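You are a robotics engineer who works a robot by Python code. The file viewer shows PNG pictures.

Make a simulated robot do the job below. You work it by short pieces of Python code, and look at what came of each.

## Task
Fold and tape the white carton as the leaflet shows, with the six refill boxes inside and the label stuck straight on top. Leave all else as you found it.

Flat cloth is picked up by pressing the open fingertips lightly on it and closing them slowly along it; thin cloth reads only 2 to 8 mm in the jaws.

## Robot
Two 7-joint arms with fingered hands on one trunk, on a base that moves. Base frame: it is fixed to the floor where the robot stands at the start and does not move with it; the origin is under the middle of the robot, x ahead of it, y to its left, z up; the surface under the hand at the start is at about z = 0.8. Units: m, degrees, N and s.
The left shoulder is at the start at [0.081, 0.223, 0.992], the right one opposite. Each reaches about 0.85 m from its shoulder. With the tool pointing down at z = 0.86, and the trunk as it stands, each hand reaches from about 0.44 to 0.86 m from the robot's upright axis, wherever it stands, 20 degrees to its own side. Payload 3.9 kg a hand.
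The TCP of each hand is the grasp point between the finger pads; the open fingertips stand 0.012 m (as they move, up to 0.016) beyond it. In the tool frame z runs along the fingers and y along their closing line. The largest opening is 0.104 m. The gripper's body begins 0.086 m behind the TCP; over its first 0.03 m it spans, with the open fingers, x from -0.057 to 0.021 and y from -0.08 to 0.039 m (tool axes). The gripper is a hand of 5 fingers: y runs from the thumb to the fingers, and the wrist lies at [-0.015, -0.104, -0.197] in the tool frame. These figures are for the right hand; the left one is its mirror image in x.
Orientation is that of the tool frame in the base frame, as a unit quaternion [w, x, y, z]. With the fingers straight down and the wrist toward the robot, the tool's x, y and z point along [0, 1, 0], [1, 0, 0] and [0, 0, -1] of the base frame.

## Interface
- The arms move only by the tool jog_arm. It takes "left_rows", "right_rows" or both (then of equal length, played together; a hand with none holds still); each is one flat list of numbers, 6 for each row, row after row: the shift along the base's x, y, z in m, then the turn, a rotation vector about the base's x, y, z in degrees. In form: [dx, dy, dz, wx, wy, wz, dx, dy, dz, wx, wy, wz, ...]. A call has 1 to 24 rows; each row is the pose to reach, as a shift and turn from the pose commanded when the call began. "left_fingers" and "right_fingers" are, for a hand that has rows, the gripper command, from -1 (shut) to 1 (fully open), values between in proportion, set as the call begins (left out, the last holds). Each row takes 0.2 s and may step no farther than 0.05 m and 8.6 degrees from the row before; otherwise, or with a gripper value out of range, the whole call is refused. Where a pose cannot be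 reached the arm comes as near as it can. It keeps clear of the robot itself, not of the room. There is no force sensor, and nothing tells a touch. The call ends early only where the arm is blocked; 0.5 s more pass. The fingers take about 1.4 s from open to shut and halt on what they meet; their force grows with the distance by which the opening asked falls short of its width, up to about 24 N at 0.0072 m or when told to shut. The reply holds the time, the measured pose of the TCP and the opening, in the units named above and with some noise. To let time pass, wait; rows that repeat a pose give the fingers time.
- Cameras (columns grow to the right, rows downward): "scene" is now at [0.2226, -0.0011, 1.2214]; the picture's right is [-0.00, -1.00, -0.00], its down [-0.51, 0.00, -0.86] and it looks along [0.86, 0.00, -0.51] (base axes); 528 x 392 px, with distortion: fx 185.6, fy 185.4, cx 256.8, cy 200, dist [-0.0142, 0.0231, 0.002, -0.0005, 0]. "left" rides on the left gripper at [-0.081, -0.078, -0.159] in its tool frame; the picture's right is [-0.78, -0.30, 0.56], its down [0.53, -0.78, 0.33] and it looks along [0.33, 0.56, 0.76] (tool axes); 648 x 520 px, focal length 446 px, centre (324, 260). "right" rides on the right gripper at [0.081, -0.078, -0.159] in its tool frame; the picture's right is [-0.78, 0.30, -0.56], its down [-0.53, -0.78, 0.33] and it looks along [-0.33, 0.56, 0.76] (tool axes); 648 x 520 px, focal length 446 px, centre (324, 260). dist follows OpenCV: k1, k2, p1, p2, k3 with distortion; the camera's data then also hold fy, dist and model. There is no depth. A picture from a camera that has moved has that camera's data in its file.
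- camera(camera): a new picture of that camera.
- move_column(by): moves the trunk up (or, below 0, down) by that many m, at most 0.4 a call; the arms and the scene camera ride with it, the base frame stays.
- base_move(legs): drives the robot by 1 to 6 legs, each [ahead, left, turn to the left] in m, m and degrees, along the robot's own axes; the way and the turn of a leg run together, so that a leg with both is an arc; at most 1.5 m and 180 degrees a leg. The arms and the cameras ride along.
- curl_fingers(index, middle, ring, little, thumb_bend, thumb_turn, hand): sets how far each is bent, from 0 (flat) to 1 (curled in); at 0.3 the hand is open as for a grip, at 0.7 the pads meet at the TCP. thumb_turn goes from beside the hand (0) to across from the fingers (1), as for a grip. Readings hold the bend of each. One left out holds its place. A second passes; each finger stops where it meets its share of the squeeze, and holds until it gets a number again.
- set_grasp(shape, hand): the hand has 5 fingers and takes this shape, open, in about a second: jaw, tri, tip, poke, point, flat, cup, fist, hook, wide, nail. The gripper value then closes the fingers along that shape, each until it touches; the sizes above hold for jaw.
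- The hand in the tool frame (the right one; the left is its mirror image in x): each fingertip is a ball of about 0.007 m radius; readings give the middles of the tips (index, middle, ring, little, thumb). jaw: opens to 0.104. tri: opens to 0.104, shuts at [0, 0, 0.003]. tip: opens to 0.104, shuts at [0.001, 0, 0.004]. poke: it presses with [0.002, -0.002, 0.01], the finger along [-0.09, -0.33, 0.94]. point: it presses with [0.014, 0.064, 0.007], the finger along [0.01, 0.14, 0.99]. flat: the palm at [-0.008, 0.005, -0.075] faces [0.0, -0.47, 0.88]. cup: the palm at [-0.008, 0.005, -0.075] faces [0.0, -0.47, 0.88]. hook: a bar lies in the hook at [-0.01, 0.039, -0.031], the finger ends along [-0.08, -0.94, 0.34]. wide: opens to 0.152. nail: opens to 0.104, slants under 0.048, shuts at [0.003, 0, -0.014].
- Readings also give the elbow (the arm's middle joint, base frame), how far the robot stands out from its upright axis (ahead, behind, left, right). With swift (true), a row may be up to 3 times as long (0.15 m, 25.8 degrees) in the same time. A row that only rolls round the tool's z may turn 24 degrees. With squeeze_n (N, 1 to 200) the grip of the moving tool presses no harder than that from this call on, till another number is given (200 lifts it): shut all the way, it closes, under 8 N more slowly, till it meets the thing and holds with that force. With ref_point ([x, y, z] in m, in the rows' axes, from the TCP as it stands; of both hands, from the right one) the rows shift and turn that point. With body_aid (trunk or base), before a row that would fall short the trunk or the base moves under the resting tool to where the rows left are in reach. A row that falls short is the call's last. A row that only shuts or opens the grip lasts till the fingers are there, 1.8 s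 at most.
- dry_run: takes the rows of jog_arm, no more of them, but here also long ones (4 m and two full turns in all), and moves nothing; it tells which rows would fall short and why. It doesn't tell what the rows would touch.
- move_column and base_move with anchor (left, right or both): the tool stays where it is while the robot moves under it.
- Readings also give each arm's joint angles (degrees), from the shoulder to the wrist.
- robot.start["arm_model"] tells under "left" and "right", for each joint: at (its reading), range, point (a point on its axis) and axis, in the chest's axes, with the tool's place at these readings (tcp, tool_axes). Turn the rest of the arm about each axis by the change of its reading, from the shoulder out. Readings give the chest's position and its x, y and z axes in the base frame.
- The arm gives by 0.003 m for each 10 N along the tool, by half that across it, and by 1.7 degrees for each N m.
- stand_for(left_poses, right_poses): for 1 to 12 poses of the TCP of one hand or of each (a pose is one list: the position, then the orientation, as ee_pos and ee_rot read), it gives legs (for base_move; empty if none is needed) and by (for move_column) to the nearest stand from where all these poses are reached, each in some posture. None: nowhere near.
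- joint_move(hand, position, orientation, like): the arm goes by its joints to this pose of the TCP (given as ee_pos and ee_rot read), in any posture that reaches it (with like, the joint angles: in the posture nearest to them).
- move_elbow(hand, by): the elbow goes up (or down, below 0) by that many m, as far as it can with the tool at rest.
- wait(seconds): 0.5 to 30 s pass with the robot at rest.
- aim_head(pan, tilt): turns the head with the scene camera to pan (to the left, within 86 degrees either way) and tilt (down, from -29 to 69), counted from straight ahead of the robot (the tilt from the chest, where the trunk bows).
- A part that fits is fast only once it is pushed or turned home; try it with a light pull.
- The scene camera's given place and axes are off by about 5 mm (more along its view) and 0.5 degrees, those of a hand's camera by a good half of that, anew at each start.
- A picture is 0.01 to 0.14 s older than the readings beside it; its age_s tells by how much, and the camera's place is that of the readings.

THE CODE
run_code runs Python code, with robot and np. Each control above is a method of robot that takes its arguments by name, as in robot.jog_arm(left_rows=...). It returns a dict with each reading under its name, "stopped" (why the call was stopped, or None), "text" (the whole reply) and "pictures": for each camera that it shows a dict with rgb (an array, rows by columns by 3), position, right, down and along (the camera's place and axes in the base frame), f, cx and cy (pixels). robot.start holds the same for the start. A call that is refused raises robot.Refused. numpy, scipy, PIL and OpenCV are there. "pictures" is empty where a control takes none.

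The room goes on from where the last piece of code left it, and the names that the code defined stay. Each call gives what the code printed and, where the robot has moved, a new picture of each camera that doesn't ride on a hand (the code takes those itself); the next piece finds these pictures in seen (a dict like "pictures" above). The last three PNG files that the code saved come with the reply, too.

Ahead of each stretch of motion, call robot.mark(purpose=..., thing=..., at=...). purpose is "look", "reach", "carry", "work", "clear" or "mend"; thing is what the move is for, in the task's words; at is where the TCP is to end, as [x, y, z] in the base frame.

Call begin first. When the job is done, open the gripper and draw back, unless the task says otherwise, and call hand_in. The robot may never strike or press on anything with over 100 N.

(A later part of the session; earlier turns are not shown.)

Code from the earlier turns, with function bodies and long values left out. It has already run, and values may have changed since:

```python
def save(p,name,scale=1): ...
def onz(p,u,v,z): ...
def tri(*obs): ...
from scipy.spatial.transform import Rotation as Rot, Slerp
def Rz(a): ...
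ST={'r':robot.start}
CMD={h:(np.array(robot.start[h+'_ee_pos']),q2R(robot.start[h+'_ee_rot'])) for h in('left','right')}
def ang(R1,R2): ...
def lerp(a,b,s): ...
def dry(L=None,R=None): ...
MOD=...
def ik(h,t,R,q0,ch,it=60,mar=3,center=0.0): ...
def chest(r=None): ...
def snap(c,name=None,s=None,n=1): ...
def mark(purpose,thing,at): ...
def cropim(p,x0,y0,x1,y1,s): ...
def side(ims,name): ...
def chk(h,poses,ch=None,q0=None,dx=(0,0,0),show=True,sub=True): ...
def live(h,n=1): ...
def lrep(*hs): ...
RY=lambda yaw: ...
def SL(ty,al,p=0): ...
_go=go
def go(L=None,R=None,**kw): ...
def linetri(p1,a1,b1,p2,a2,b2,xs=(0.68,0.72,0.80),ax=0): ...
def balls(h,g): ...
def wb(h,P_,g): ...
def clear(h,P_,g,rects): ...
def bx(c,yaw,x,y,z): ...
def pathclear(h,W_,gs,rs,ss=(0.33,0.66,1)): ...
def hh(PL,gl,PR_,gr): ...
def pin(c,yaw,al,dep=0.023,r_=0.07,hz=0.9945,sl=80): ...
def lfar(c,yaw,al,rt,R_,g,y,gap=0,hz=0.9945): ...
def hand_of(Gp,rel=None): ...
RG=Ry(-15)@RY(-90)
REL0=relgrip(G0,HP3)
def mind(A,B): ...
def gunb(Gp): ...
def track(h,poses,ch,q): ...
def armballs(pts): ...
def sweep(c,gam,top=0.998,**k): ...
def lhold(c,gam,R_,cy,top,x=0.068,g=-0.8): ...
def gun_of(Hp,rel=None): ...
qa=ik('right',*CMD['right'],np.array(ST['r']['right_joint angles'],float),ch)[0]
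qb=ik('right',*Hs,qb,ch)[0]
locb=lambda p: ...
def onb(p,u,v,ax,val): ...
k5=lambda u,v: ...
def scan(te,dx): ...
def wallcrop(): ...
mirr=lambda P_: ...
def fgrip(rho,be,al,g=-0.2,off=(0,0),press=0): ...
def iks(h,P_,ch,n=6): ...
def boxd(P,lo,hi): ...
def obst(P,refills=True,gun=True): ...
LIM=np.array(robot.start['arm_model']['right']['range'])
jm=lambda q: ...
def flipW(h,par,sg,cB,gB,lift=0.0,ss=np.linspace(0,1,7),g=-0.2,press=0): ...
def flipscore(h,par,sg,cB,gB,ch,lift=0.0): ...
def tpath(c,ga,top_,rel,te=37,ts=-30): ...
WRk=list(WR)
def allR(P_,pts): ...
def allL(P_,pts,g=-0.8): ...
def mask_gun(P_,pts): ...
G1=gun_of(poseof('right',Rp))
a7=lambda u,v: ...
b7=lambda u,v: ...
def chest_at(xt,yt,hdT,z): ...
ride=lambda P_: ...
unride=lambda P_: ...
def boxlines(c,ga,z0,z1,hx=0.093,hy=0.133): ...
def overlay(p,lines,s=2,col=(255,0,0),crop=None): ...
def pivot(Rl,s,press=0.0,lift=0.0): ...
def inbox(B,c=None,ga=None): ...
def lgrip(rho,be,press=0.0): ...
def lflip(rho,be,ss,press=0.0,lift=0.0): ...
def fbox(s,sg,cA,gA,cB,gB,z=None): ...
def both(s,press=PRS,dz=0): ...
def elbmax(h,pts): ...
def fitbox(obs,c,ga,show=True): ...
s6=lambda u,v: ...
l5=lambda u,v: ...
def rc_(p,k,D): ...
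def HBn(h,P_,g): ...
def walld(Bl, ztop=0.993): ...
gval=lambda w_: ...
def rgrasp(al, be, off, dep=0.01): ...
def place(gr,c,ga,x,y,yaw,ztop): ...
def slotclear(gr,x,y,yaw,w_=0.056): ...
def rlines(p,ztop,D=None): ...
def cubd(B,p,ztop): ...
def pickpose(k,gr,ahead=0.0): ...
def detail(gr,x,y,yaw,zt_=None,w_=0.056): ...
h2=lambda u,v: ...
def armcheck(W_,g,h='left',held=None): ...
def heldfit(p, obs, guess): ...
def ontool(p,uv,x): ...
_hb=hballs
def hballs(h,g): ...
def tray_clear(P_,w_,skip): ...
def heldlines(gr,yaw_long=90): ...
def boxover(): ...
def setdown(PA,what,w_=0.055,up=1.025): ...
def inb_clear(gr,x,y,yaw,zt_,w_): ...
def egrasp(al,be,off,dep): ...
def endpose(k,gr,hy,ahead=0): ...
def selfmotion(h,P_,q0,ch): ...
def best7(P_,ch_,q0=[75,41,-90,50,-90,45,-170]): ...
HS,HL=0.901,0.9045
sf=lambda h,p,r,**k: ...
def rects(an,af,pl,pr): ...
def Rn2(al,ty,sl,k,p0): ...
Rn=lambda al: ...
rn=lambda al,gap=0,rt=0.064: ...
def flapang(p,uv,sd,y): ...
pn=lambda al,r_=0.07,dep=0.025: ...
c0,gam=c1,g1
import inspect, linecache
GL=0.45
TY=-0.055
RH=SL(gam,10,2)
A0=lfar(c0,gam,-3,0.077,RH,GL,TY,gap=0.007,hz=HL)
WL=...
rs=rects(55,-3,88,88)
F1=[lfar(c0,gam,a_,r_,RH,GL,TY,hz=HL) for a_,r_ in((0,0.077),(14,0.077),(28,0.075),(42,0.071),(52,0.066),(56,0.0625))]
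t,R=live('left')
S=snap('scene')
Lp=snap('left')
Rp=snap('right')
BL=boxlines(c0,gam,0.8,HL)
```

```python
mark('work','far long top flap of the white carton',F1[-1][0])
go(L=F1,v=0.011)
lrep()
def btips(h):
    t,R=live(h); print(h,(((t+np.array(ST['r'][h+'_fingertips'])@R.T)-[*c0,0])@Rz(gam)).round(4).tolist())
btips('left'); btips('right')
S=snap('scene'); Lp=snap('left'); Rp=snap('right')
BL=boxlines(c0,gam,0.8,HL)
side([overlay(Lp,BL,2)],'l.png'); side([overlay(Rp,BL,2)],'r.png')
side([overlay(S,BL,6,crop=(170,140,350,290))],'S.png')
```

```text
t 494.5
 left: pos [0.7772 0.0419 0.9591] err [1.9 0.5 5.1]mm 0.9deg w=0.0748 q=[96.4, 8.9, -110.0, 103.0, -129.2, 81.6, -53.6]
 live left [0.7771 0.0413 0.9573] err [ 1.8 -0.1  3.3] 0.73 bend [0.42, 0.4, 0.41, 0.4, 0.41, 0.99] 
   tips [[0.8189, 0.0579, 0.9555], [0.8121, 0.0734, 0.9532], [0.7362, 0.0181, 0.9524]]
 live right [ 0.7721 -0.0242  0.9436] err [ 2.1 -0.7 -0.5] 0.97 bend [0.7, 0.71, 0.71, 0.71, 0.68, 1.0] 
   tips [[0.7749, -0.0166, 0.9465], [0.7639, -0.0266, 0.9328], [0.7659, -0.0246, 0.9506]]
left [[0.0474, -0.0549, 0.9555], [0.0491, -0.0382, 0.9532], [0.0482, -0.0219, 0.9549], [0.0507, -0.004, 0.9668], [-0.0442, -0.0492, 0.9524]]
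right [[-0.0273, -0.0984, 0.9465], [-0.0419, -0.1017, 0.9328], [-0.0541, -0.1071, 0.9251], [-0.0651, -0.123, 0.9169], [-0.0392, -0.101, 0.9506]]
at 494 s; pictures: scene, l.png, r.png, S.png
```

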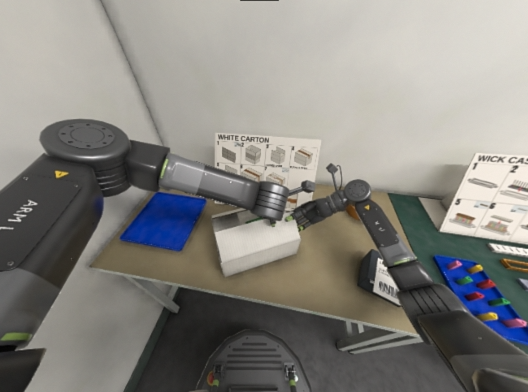

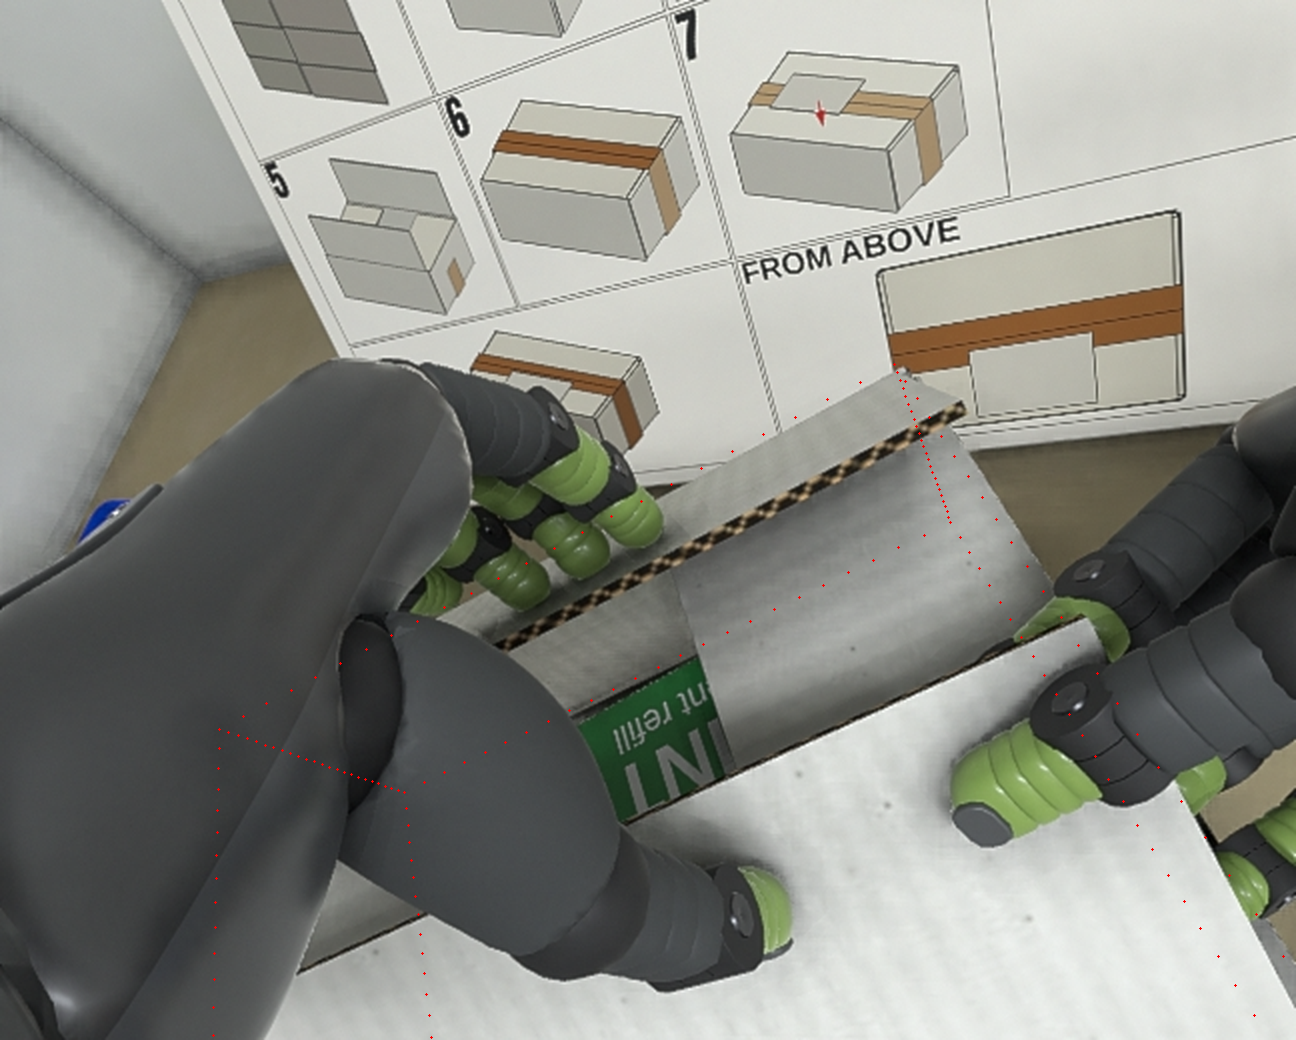

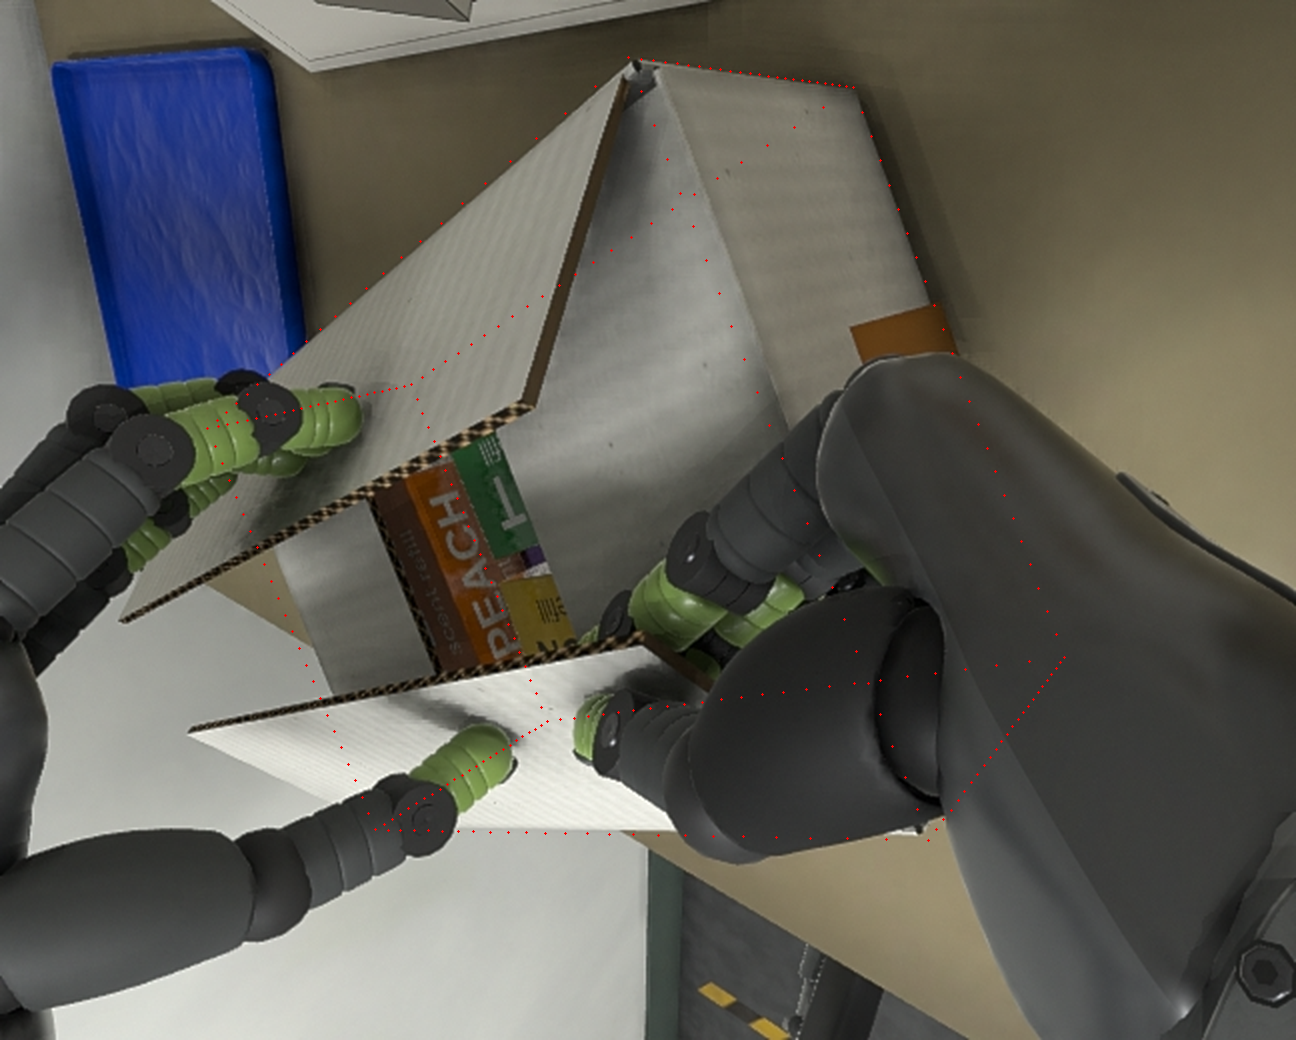

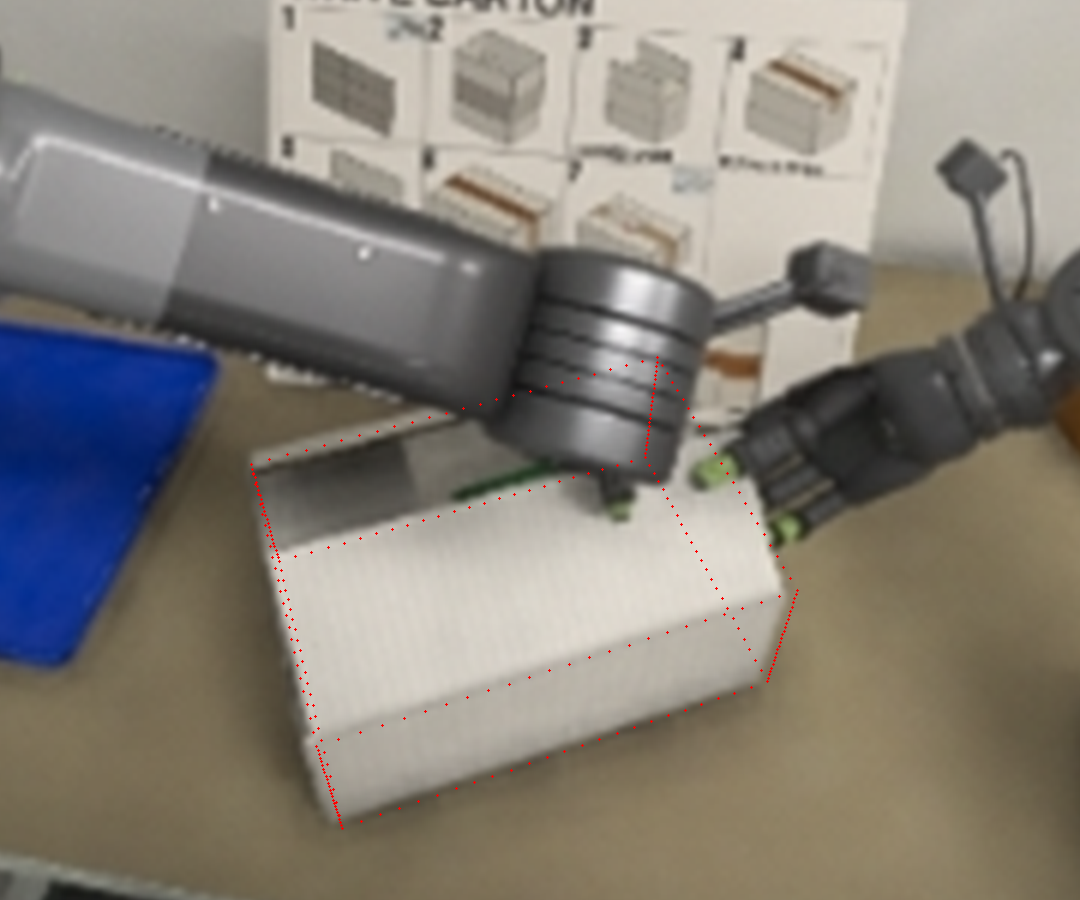

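```python
top=0.906
TG1=hand_of(G1,REL0); print(TG1[0], ang(TG1[1],RG))
TGn=np.array([0.9905-0.0075,-0.341+0.002,0.838]); pre=(TGn+[-0.0185,0.001,0.067],RG)
ch=chest(); qR=np.array(ST['r']['right_joint angles'],float); print(qR)
for dz in (0,-0.03,-0.05,-0.07):
    print(dz,[ (q.round().tolist(),round(jm(q))) for q in iks('right',(TGn,RG),chest_at(0.306,-0.003,10,1.223+dz))])
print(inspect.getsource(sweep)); print(LIM, MOD['right']['rng'])
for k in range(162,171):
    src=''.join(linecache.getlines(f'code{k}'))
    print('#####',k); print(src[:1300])
```

```text
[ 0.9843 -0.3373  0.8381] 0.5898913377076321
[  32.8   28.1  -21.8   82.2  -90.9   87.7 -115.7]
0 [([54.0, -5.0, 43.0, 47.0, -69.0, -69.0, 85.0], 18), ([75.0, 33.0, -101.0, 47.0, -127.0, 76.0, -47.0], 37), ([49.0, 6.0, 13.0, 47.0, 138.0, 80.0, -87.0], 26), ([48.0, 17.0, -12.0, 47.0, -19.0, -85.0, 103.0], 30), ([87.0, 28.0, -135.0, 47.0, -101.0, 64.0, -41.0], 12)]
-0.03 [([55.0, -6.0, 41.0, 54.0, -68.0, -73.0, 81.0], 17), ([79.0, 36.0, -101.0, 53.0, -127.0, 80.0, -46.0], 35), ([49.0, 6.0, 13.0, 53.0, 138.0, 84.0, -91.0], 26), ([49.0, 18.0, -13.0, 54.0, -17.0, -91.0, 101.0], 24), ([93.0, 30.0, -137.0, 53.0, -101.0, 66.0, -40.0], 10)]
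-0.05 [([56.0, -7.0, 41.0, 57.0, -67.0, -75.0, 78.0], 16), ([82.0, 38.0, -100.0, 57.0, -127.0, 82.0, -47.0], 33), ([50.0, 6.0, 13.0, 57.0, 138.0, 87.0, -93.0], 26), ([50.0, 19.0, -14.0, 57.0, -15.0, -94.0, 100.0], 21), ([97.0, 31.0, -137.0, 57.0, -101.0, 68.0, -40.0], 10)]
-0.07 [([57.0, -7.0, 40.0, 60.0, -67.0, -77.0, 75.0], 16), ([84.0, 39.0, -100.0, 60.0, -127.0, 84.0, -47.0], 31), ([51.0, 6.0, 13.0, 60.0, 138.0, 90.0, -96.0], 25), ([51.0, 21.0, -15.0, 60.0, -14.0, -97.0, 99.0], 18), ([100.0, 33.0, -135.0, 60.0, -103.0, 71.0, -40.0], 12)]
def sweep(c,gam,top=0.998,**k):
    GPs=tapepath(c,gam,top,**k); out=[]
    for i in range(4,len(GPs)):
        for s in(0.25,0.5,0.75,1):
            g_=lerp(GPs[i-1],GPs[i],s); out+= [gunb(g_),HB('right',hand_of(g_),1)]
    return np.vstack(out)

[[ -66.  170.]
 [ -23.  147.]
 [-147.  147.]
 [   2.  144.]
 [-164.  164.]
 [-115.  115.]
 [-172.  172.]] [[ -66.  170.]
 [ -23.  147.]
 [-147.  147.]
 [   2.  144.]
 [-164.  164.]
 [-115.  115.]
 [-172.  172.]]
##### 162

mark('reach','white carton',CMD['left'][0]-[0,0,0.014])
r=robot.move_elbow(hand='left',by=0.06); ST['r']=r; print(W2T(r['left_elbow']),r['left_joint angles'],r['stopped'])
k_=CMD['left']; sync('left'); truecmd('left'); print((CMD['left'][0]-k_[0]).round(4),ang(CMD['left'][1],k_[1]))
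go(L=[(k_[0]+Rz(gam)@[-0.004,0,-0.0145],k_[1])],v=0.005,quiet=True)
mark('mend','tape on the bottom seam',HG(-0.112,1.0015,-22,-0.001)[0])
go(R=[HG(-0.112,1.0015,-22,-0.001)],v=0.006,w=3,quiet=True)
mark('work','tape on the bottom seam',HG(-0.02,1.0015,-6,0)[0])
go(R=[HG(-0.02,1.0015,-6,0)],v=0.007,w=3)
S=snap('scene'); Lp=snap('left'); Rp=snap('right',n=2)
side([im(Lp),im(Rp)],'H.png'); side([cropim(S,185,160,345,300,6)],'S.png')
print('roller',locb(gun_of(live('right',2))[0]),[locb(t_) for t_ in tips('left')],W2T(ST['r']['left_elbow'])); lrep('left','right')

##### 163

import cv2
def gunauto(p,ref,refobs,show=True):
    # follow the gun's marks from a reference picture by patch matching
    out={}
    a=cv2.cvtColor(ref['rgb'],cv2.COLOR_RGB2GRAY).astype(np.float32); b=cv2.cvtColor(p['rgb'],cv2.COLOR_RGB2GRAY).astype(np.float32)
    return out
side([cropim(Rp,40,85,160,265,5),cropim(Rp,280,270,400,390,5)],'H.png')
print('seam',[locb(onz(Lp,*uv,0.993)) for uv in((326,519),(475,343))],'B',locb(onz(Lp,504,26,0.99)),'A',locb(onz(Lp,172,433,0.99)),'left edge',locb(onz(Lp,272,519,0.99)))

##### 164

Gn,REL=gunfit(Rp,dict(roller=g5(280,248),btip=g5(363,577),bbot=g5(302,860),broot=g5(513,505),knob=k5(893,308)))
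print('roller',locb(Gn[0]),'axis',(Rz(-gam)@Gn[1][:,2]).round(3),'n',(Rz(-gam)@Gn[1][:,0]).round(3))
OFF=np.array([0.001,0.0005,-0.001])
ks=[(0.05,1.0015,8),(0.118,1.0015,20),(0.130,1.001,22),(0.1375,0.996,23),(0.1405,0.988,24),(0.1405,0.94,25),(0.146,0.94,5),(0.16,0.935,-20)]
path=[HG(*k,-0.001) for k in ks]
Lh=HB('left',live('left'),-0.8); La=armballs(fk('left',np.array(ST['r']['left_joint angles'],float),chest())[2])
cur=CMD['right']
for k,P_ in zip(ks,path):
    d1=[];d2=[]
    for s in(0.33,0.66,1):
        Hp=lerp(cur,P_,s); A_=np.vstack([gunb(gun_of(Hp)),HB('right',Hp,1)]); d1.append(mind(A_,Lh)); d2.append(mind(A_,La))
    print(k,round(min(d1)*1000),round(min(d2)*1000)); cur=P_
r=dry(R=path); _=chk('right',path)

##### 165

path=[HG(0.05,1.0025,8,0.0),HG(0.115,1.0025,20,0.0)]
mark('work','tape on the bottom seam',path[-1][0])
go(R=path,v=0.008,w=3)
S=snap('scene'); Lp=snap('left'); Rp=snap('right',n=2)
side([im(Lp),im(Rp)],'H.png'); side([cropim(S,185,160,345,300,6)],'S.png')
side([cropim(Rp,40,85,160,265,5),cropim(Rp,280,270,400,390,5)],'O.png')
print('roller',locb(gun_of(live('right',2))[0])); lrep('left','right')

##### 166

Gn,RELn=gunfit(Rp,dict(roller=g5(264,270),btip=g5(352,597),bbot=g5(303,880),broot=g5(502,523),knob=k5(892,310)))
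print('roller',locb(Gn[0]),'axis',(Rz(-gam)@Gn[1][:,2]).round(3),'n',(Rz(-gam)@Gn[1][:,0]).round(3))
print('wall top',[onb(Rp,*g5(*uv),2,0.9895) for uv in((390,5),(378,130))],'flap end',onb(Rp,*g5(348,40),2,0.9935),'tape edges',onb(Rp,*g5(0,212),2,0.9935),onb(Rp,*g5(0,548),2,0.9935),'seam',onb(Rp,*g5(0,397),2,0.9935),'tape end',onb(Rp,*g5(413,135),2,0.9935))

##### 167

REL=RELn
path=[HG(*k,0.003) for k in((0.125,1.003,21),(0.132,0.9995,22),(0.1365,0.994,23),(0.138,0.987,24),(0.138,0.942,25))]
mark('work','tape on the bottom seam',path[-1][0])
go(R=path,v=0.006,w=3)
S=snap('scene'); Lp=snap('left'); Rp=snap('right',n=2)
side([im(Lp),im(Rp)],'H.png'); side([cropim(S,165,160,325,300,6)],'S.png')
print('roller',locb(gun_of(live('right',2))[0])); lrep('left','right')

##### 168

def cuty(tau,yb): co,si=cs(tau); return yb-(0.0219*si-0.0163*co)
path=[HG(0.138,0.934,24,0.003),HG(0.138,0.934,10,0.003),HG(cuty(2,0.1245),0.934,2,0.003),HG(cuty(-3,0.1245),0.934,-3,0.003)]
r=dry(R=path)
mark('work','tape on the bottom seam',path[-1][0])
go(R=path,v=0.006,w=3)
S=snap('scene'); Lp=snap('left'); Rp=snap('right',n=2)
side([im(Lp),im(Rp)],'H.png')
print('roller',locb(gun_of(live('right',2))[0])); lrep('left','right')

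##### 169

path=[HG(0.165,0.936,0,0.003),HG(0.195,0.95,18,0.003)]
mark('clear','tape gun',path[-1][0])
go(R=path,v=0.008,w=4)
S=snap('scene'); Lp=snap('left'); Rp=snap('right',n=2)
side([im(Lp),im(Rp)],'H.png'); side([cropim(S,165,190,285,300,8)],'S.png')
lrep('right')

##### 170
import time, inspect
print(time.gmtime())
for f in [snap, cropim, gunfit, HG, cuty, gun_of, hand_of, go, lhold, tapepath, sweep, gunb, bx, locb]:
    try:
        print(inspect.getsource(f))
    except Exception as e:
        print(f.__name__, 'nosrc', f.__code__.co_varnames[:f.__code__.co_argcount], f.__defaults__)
at 494 s; pictures: none, as the robot has not moved
```

```python
print(qa,qb)
for P_ in WRk: print(np.round(P_[0],3),np.round(Rot.from_matrix(P_[1]).as_rotvec(degrees=True)))
ch=chest(); qR=np.array(ST['r']['right_joint angles'],float); qL=np.array(ST['r']['left_joint angles'],float)
Rp0=CMD['right'][1]; out=(CMD['right'][0]+Rz(gam)@[0,-0.05,0.003],Rp0)
print('turn',ang(Rp0,RG))
pre=(TG1[0]+[-0.0185,0.001,0.067],RG)
W_=[out,(np.array([0.85,-0.16,0.965]),lerp(out,pre,0.35)[1]),(np.array([0.93,-0.29,0.95]),lerp(out,pre,0.8)[1]),pre,(TG1[0],RG)]
q_,_=chk('right',W_)
r=dry(R=W_)
```

```text
[  76.5756   28.1613  -82.5626   61.0199 -141.1129   89.2501  -56.4919] [ 31.9376  77.4022 -43.781  115.8571   5.819   29.1553  -1.5238]
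[ 0.97  -0.34   0.925] [-172.   -8.  -22.]
[ 0.955 -0.335  0.975] [-155.    2.  -17.]
[ 0.925 -0.325  1.015] [-132.   17.  -12.]
[ 0.89  -0.315  1.04 ] [-106.   35.   -5.]
[ 0.86 -0.3   1.06] [-80.  53.   3.]
[ 0.835 -0.28   1.07 ] [-55.  69.  12.]
[ 0.812 -0.258  1.068] [-30.  85.  22.]
[ 0.79  -0.235  1.057] [ -7. 101.  34.]
turn 107.38009717910904
r 0 [  41   38  -35   74  -77   83 -122] err 0mm 0.0deg elbow [ 0.57 -0.38  1.03] wrist [ 0.85 -0.26  1.04]
r 1 [ 58  57 -57  88 -91  72 -90] err 0mm 0.0deg elbow [ 0.57 -0.45  1.13] wrist [ 0.83 -0.29  1.15]
r 2 [  83   53  -90   81 -118   82  -56] err 0mm 0.0deg elbow [ 0.61 -0.43  1.2 ] wrist [ 0.86 -0.26  1.16]
r 3 [  85   40 -106   63 -123   83  -43] err 0mm 0.0deg elbow [ 0.65 -0.37  1.19] wrist [ 0.9  -0.23  1.09]
r 4 [  77   32 -107   46 -123   74  -46] err 0mm 0.0deg elbow [ 0.66 -0.33  1.15] wrist [ 0.92 -0.23  1.02]
every row is in reach
right fingertips at the last pose, as now bent (base frame): [[0.847, -0.617, 0.836], [0.829, -0.614, 0.831], [0.814, -0.608, 0.83], [0.796, -0.603, 0.838], [0.844, -0.604, 0.835]]
at 494 s; pictures: scene
```

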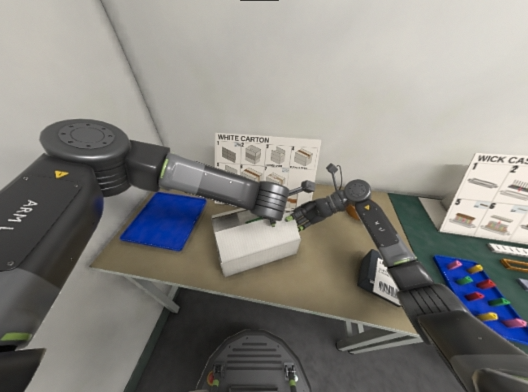

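```python
L1=(bx(c0,gam,0.0,-0.048,0.9495),RH)
mark('work','long top flaps of the white carton',L1[0])
go(L=[L1],v=0.006,quiet=True)
mark('clear','near long top flap of the white carton',out[0])
go(R=[None,out],rf=-0.8,v=0.015)
lrep(); btips('left')
S=snap('scene'); Lp=snap('left'); Rp=snap('right')
side([overlay(Lp,BL,1),overlay(Rp,BL,1)],'H.png')
side([overlay(S,BL,6,crop=(170,140,350,290))],'S.png')
```

```text
t 497.5
 right: pos [ 0.7951 -0.0669  0.947 ] err [ 0.6  0.2 -0.1]mm 0.3deg w=0.0156 q=[36.0, 30.8, -20.7, 74.9, -88.2, 91.4, -120.8]
 live left [0.7749 0.0417 0.9545] err [0.8 0.9 5. ] 0.48 bend [0.41, 0.4, 0.4, 0.4, 0.41, 0.99] 
   tips [[0.8174, 0.0577, 0.9535], [0.81, 0.0737, 0.9501], [0.7339, 0.0187, 0.9499]]
 live right [ 0.7953 -0.0666  0.9468] err [ 0.9  0.4 -0.3] 0.2 bend [0.64, 0.64, 0.64, 0.64, 0.65, 1.0] 
   tips [[0.8042, -0.0566, 0.9371], [0.7938, -0.066, 0.9283], [0.7852, -0.0695, 0.9598]]
left [[0.046, -0.0544, 0.9535], [0.0474, -0.0369, 0.9501], [0.0471, -0.0202, 0.9513], [0.0493, -0.0026, 0.9635], [-0.0459, -0.0476, 0.9499]]
at 497 s; pictures: scene, H.png, S.png
```

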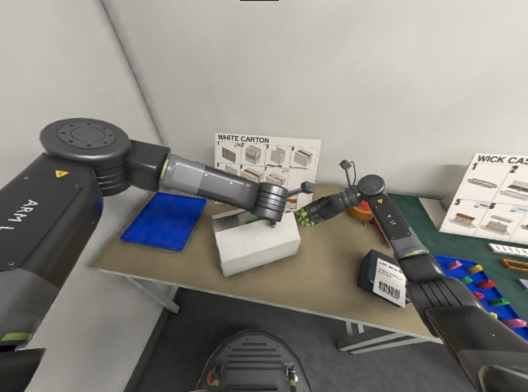

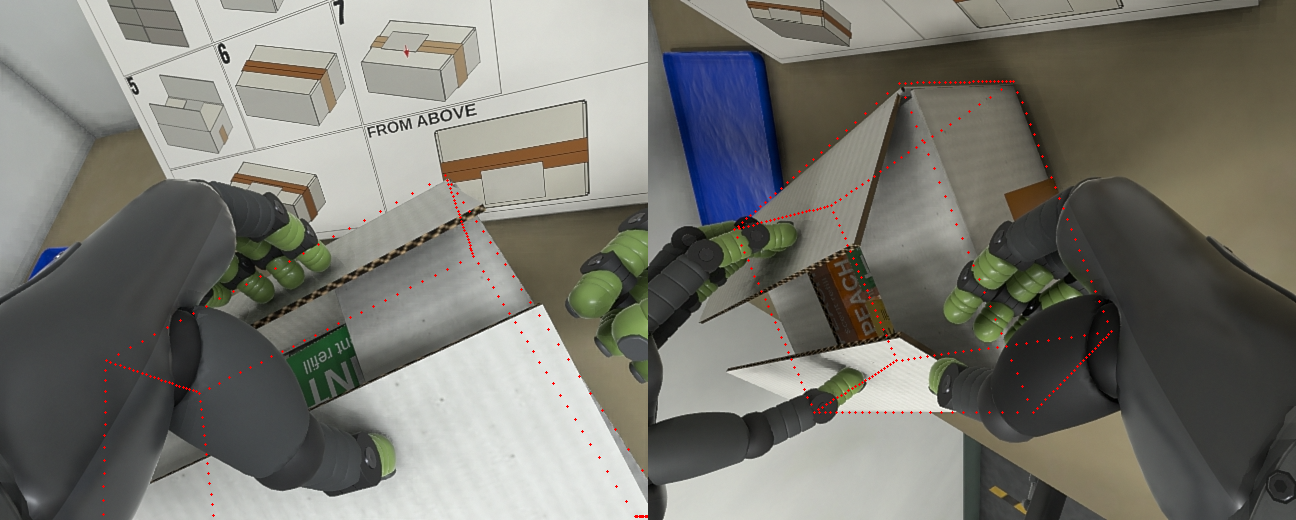

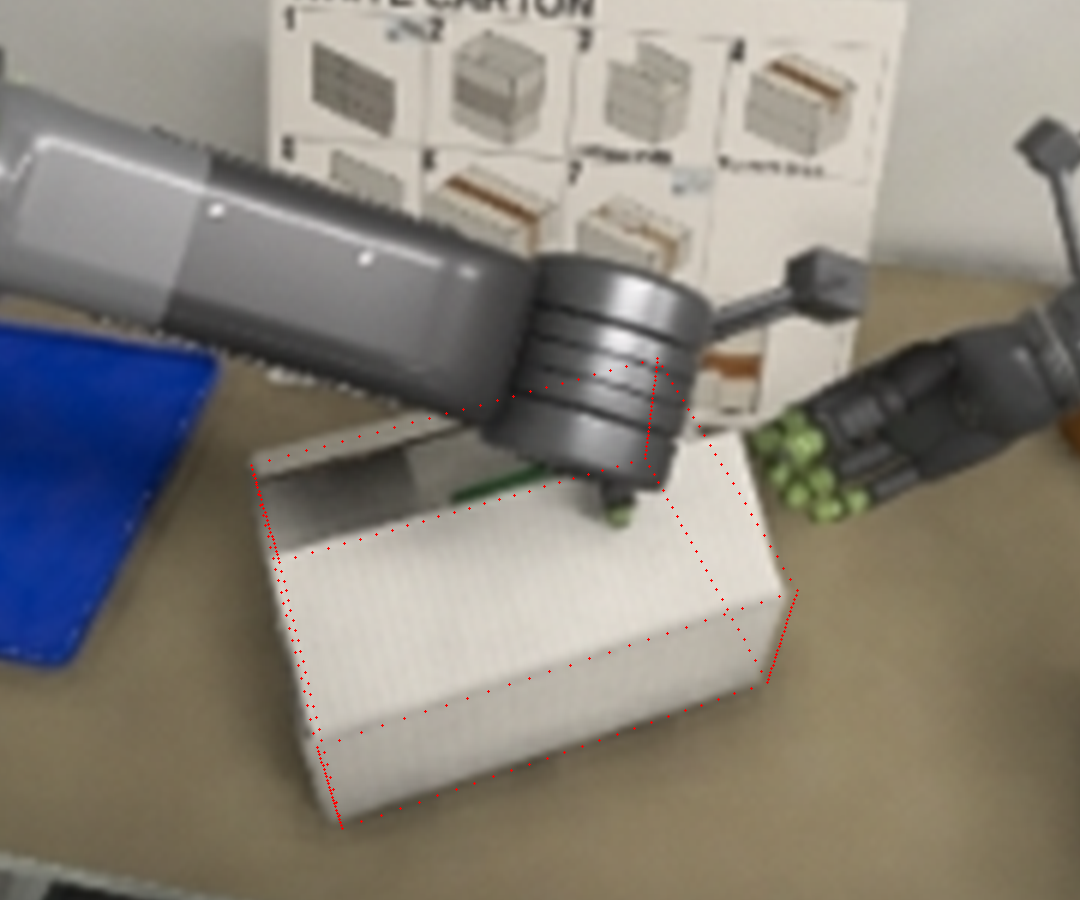

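```python
L2=(bx(c0,gam,0.0,-0.048,0.912),RH)
mark('work','long top flaps of the white carton',L2[0])
go(L=[L2],v=0.006)
lrep('left'); btips('left')
S=snap('scene'); Lp=snap('left'); Rp=snap('right')
side([overlay(Lp,BL,2)],'l.png'); side([overlay(Rp,BL,2)],'r.png')
side([overlay(S,BL,6,crop=(170,140,350,290))],'S.png')
```

```text
t 499.3
 left: pos [0.7746 0.0391 0.9213] err [ 0.5 -1.7  9.3]mm 0.3deg w=0.0718 q=[93.0, 7.6, -113.4, 100.9, -132.5, 78.8, -51.3]
 live left [0.7744 0.0412 0.9195] err [0.3 0.4 7.5] 0.21 bend [0.41, 0.43, 0.4, 0.4, 0.42, 0.99] 
   tips [[0.8168, 0.0572, 0.9183], [0.8056, 0.0712, 0.9151], [0.7353, 0.017, 0.9153]]
left [[0.0453, -0.0546, 0.9183], [0.0424, -0.0369, 0.9151], [0.0469, -0.0215, 0.915], [0.0486, -0.0028, 0.9284], [-0.0455, -0.0497, 0.9153]]
at 499 s; pictures: scene, l.png, r.png, S.png
```

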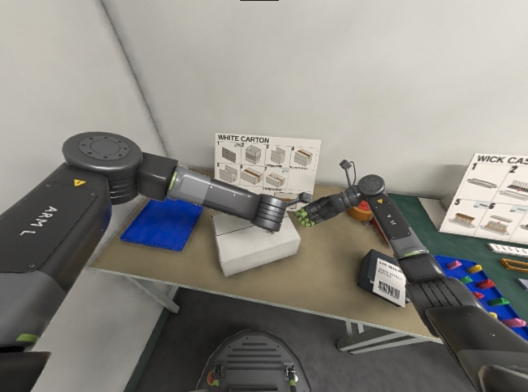

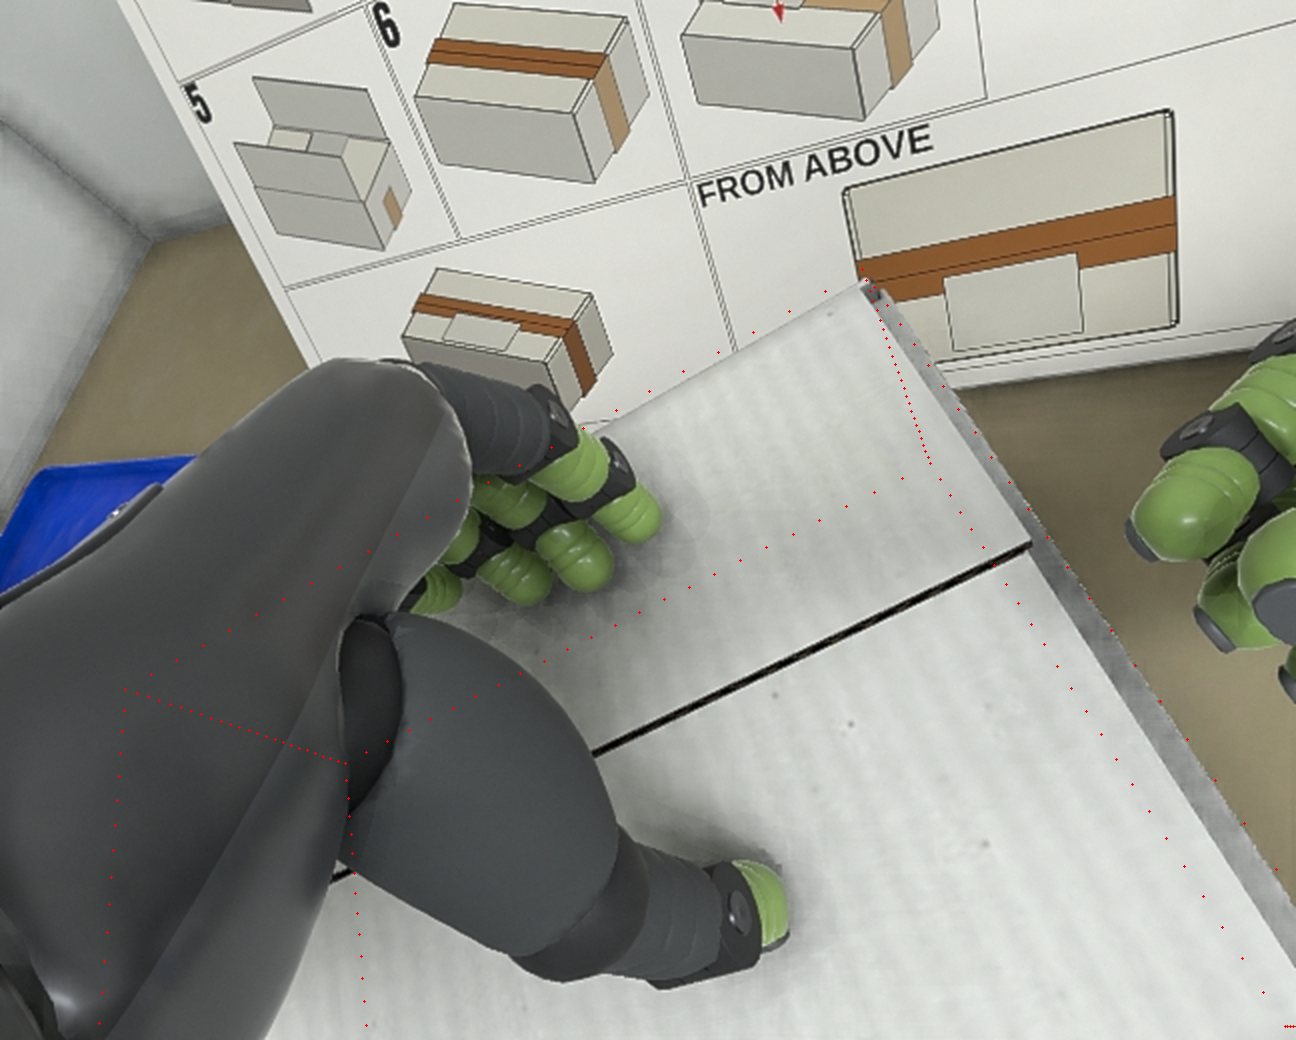

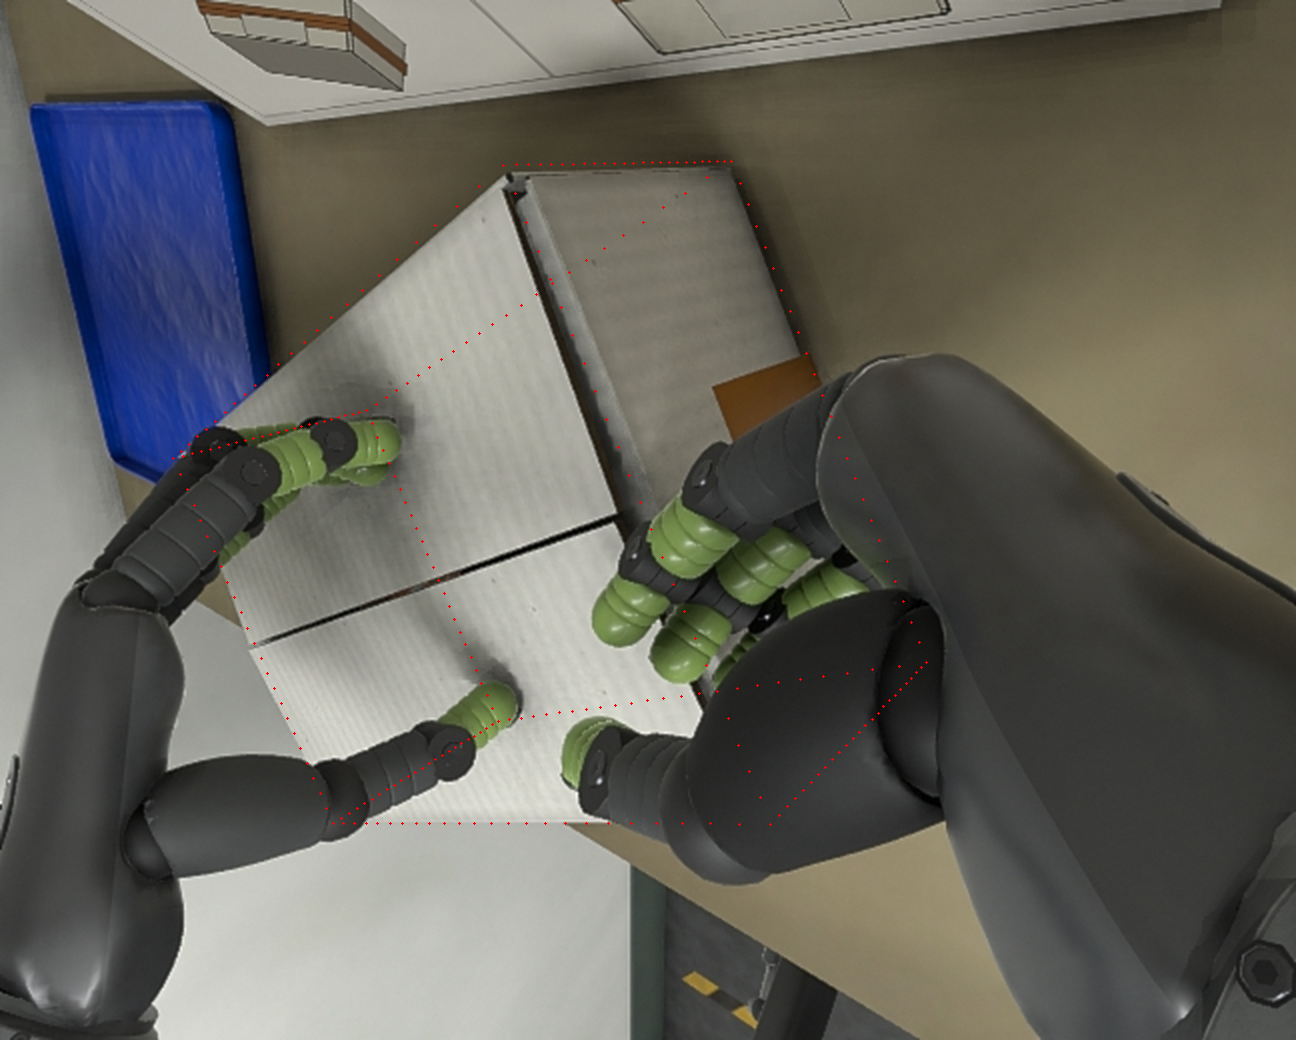

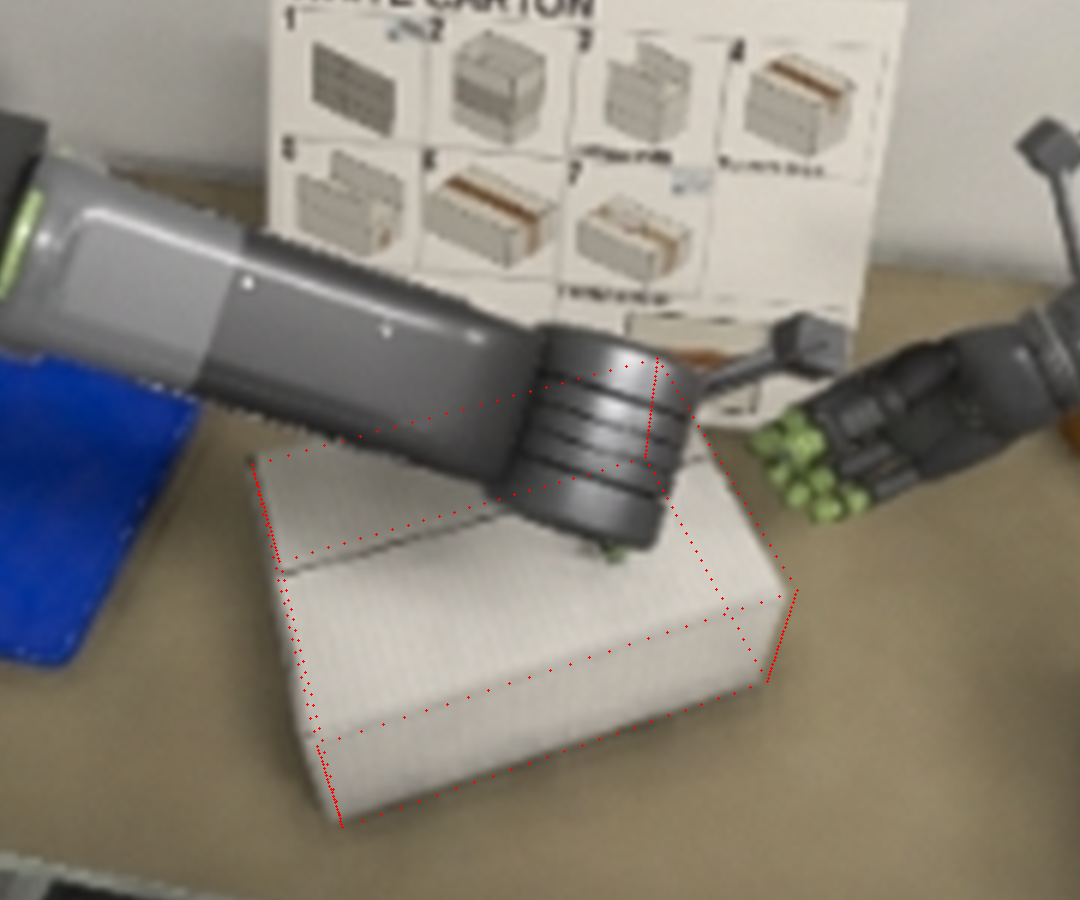

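```python
se=tri((Lp,*h2(1030,546)),(Rp,*h2(616,518))); print('seam end',locb(se[0]),se[1])
fc=tri((Lp,*h2(862,288)),(Rp,*h2(503,188))); print('far corner',locb(fc[0]),fc[1])
print('seam line',[locb(p) for p in linetri(Lp,h2(594,754),h2(1030,546),Rp,h2(256,645),h2(616,518),xs=(-0.1,0.0,0.1),ax=1)])
print('seam left by right',onb(Rp,*h2(256,645),1,0.127), 'bottom far corner',locb(onz(Rp,*h2(731,168),0.8)),'tape leg',onb(Rp,*h2(713,386),1,-0.1325),onb(Rp,*h2(806,355),1,-0.1325))
print('wall top edge',onb(Rp,*h2(530,178),1,-0.1325),onb(Rp,*h2(655,505),1,-0.1325))
TOPL=Lp; TOPR=Rp
import itertools
top=0.906
TP=tpath(c0,gam,top,REL0)
res=[]
qs=np.array([31.9,77.4,-43.8,115.9,5.8,29.2,-1.5])
PLh=(bx(c0,gam,0,0.02,0.912),SL(gam,12,2)); PLf=lhold(c0,gam,SL(gam-14,22,-38),0.062,top,0.074)
for x,y,hd,z in itertools.product((0.29,0.31,0.33),(0.0,0.05,0.1,0.15),(-15,-8,0,10),(1.16,1.223)):
    ch=chest_at(x,y,hd,z)
    q,ep,er,pts=ik('right',*TP[0],qs,ch,center=6)
    tr=track('right',TP,ch,q); e=max(t_[1] for t_ in tr); m=min(jm(t_[0]) for t_ in tr)
    if e<3: res.append((x,y,hd,z,round(e,1),round(m)))
for r_ in res: print(r_)
```

```text
seam end [-0.002  -0.1282  0.9097] [0.0006, 0.0006]
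far corner [ 0.0879 -0.1302  0.9044] [0.0005, 0.0005]
seam line [array([-0.0018, -0.2084,  0.9075]), array([-0.0016, -0.0939,  0.9079]), array([-0.0013,  0.0206,  0.9082])]
seam left by right [-0.0012  0.127   0.9065] bottom far corner [ 0.0911 -0.1319  0.8   ] tape leg [ 0.0227 -0.1325  0.8558] [ 0.0226 -0.1325  0.7998]
wall top edge [ 0.0894 -0.1325  0.8965] [-0.0024 -0.1325  0.8991]
(0.29, 0.0, -8, 1.16, np.float64(0.0), 3)
(0.29, 0.0, -8, 1.223, np.float64(0.0), 4)
(0.29, 0.0, 0, 1.16, np.float64(0.0), 8)
(0.29, 0.0, 0, 1.223, np.float64(0.0), 10)
(0.29, 0.0, 10, 1.16, np.float64(0.0), 15)
(0.29, 0.0, 10, 1.223, np.float64(0.0), 18)
(0.29, 0.05, -15, 1.16, np.float64(0.1), 5)
(0.29, 0.05, -15, 1.223, np.float64(0.1), 7)
(0.29, 0.05, -8, 1.16, np.float64(0.0), 9)
(0.29, 0.05, -8, 1.223, np.float64(0.0), 12)
(0.29, 0.05, 0, 1.16, np.float64(0.0), 15)
(0.29, 0.05, 0, 1.223, np.float64(0.0), 17)
(0.29, 0.05, 10, 1.223, np.float64(0.0), 13)
(0.29, 0.1, -15, 1.16, np.float64(0.0), 11)
(0.29, 0.1, -15, 1.223, np.float64(0.0), 14)
(0.29, 0.1, -8, 1.16, np.float64(0.1), 4)
(0.29, 0.1, -8, 1.223, np.float64(0.0), 19)
(0.29, 0.1, 0, 1.16, np.float64(1.1), 3)
(0.29, 0.1, 0, 1.223, np.float64(0.0), 15)
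(0.29, 0.1, 10, 1.223, np.float64(0.0), 8)
(0.29, 0.15, -15, 1.16, np.float64(0.1), 5)
(0.29, 0.15, -8, 1.16, np.float64(0.1), 3)
(0.29, 0.15, 0, 1.16, np.float64(0.4), 3)
(0.31, 0.0, -8, 1.223, np.float64(0.0), 4)
(0.31, 0.0, 0, 1.16, np.float64(0.0), 6)
(0.31, 0.0, 0, 1.223, np.float64(0.0), 9)
(0.31, 0.0, 10, 1.16, np.float64(0.0), 13)
(0.31, 0.0, 10, 1.223, np.float64(0.0), 16)
(0.31, 0.05, -15, 1.16, np.float64(0.0), 4)
(0.31, 0.05, -15, 1.223, np.float64(0.0), 6)
(0.31, 0.05, -8, 1.16, np.float64(0.0), 8)
(0.31, 0.05, -8, 1.223, np.float64(0.0), 11)
(0.31, 0.05, 0, 1.16, np.float64(0.1), 13)
(0.31, 0.05, 0, 1.223, np.float64(0.0), 16)
(0.31, 0.05, 10, 1.16, np.float64(0.2), 6)
(0.31, 0.05, 10, 1.223, np.float64(0.0), 9)
(0.31, 0.1, -15, 1.16, np.float64(0.0), 10)
(0.31, 0.1, -15, 1.223, np.float64(0.0), 13)
(0.31, 0.1, -8, 1.16, np.float64(0.1), 3)
(0.31, 0.1, -8, 1.223, np.float64(0.0), 17)
(0.31, 0.1, 0, 1.223, np.float64(0.0), 11)
(0.31, 0.1, 10, 1.223, np.float64(0.0), 4)
(0.31, 0.15, -15, 1.16, np.float64(0.1), 3)
(0.31, 0.15, -8, 1.16, np.float64(0.2), 3)
(0.31, 0.15, 0, 1.16, np.float64(2.0), 3)
(0.33, 0.0, -8, 1.223, np.float64(0.0), 3)
(0.33, 0.0, 0, 1.16, np.float64(0.0), 4)
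(0.33, 0.0, 0, 1.223, np.float64(0.0), 7)
(0.33, 0.0, 10, 1.16, np.float64(0.0), 10)
(0.33, 0.0, 10, 1.223, np.float64(0.0), 13)
(0.33, 0.05, -15, 1.16, np.float64(0.0), 3)
(0.33, 0.05, -15, 1.223, np.float64(0.0), 6)
(0.33, 0.05, -8, 1.16, np.float64(0.0), 6)
(0.33, 0.05, -8, 1.223, np.float64(0.0), 10)
(0.33, 0.05, 0, 1.16, np.float64(0.1), 9)
(0.33, 0.05, 0, 1.223, np.float64(0.0), 13)
(0.33, 0.05, 10, 1.223, np.float64(0.0), 7)
(0.33, 0.1, -15, 1.16, np.float64(0.0), 9)
(0.33, 0.1, -15, 1.223, np.float64(0.0), 13)
(0.33, 0.1, -8, 1.16, np.float64(2.3), 3)
(0.33, 0.1, -8, 1.223, np.float64(0.0), 13)
(0.33, 0.1, 0, 1.223, np.float64(0.0), 8)
(0.33, 0.15, -15, 1.16, np.float64(0.2), 3)
(0.33, 0.15, -8, 1.16, np.float64(0.5), 3)
at 499 s; pictures: none, as the robot has not moved
```

```python
c0=tuple(bx(c0,gam,-0.0016,-0.0005,0)[:2]); BL=boxlines(c0,gam,0.8,HL)
ch=chest(); top=0.9065
def tapecheck(ch,TP,qs,lposes=(),show=True):
    q,ep,er,pts=ik('right',*TP[0],qs,ch,center=6); tr=track('right',TP,ch,q); out=[]
    for P_,(q,e,pts) in zip(TP,tr):
        A=armballs(pts); B=HBn('right',P_,0.8); G=gunb(gun_of(P_,REL0)); allb=np.vstack([A,B,G]); ob=obst(allb,refills=False,gun=False)
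        s=f"q {q.round().astype(int)} e{e:.1f} el {pts[3].round(2)} wr {pts[5].round(2)} "+' '.join(f'{k}:{v*1000:.0f}' for k,v in ob.items())
        for Lb in lposes: s+=f' | L {mind(allb,Lb[0])*1000:.0f}/{mind(allb,Lb[1])*1000:.0f}'
        print(s)
def lballs(PL,g,ch,q0):
    q,e,pts=track('left',[PL],ch,q0)[0]; print('left q',q.round(),'e',round(e,1),'elbow',pts[3].round(2),'wrist',pts[5].round(2)); return HBn('left',PL,g),armballs(pts),q
qL=np.array(ST['r']['left_joint angles'],float)
TP=tpath(c0,gam,top,REL0)
LA=lballs((bx(c0,gam,0,0.02,0.912),SL(gam,12,2)),0.45,ch,qL)
LB=lballs(lhold(c0,gam,SL(gam-14,22,-38),0.062,top,0.074),-0.8,ch,LA[2])
tapecheck(ch,TP,qs,(LA,LB))
print(obst(LB[0],False,False),obst(LB[1],False,False))
```

```text
left q [  92.   19. -116.  113. -140.   79.  -48.] e 0.0 elbow [0.57 0.37 1.22] wrist [0.62 0.09 1.1 ]
left q [  80.   30.  -89.   75.  -83.   67. -132.] e 0.0 elbow [0.54 0.41 1.17] wrist [0.79 0.25 1.13]
q [ 31  60 -52  93  -4  35  -3] e0.0 el [ 0.5  -0.47  1.08] wr [ 0.74 -0.31  0.99] table:49 label:9 wall:656 leaf:53 | L 135/222 | L 187/280
q [ 30  59 -52  95  -4  32  -5] e0.0 el [ 0.5  -0.47  1.07] wr [ 0.74 -0.3   0.98] table:44 label:7 wall:641 leaf:60 | L 119/207 | L 173/263
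q [ 35  63 -53 102  -5  28   2] e0.0 el [ 0.5  -0.48  1.1 ] wr [ 0.74 -0.3   1.03] table:94 label:55 wall:641 leaf:74 | L 103/189 | L 160/264
q [ 45  66 -63 110 -15  17   8] e0.0 el [ 0.52 -0.49  1.12] wr [ 0.72 -0.26  1.07] table:103 label:89 wall:613 leaf:94 | L 69/157 | L 127/215
q [  86   59 -108  123  -23  -10   16] e0.0 el [ 0.58 -0.46  1.2 ] wr [ 0.67 -0.18  1.11] table:103 label:141 wall:502 leaf:126 | L -3/72 | L 53/115
q [  83   25 -101  127   13  -55  -24] e0.0 el [ 0.67 -0.29  1.18] wr [ 0.57 -0.    1.13] table:103 label:260 wall:309 leaf:187 | L -59/-52 | L 7/-12
q [ 76  -3 -97 112  20 -79 -41] e0.0 el [ 0.66 -0.13  1.14] wr [0.5  0.13 1.13] table:103 label:258 wall:184 leaf:224 | L 1/2 | L 65/27
q [ 73  -7 -97 109  18 -81 -45] e0.0 el [ 0.65 -0.11  1.12] wr [0.49 0.15 1.12] table:94 label:253 wall:167 leaf:226 | L -7/-1 | L 73/50
q [ 60  -5 -97 104   7 -78 -50] e0.0 el [ 0.62 -0.12  1.06] wr [0.49 0.15 1.07] table:38 label:189 wall:167 leaf:210 | L 7/14 | L 93/105
q [ 47  15 -82 117   1 -54 -44] e0.0 el [ 0.6  -0.24  1.  ] wr [0.54 0.05 1.06] table:38 label:90 wall:260 leaf:211 | L -3/4 | L 45/-9
q [ 50   0 -83 111   2 -68 -49] e0.0 el [ 0.6  -0.16  1.01] wr [0.5  0.12 1.09] table:64 label:131 wall:187 leaf:241 | L 13/19 | L 86/-8
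{'table': np.float64(0.107729651717132), 'label': np.float64(0.4033810042642125), 'wall': np.float64(0.32227575753101856), 'leaf': np.float64(0.10181505737673024)} {'table': np.float64(0.2905169903831593), 'label': np.float64(0.5416286629255614), 'wall': np.float64(0.15483888586170536)}
at 499 s; pictures: none, as the robot has not moved
```

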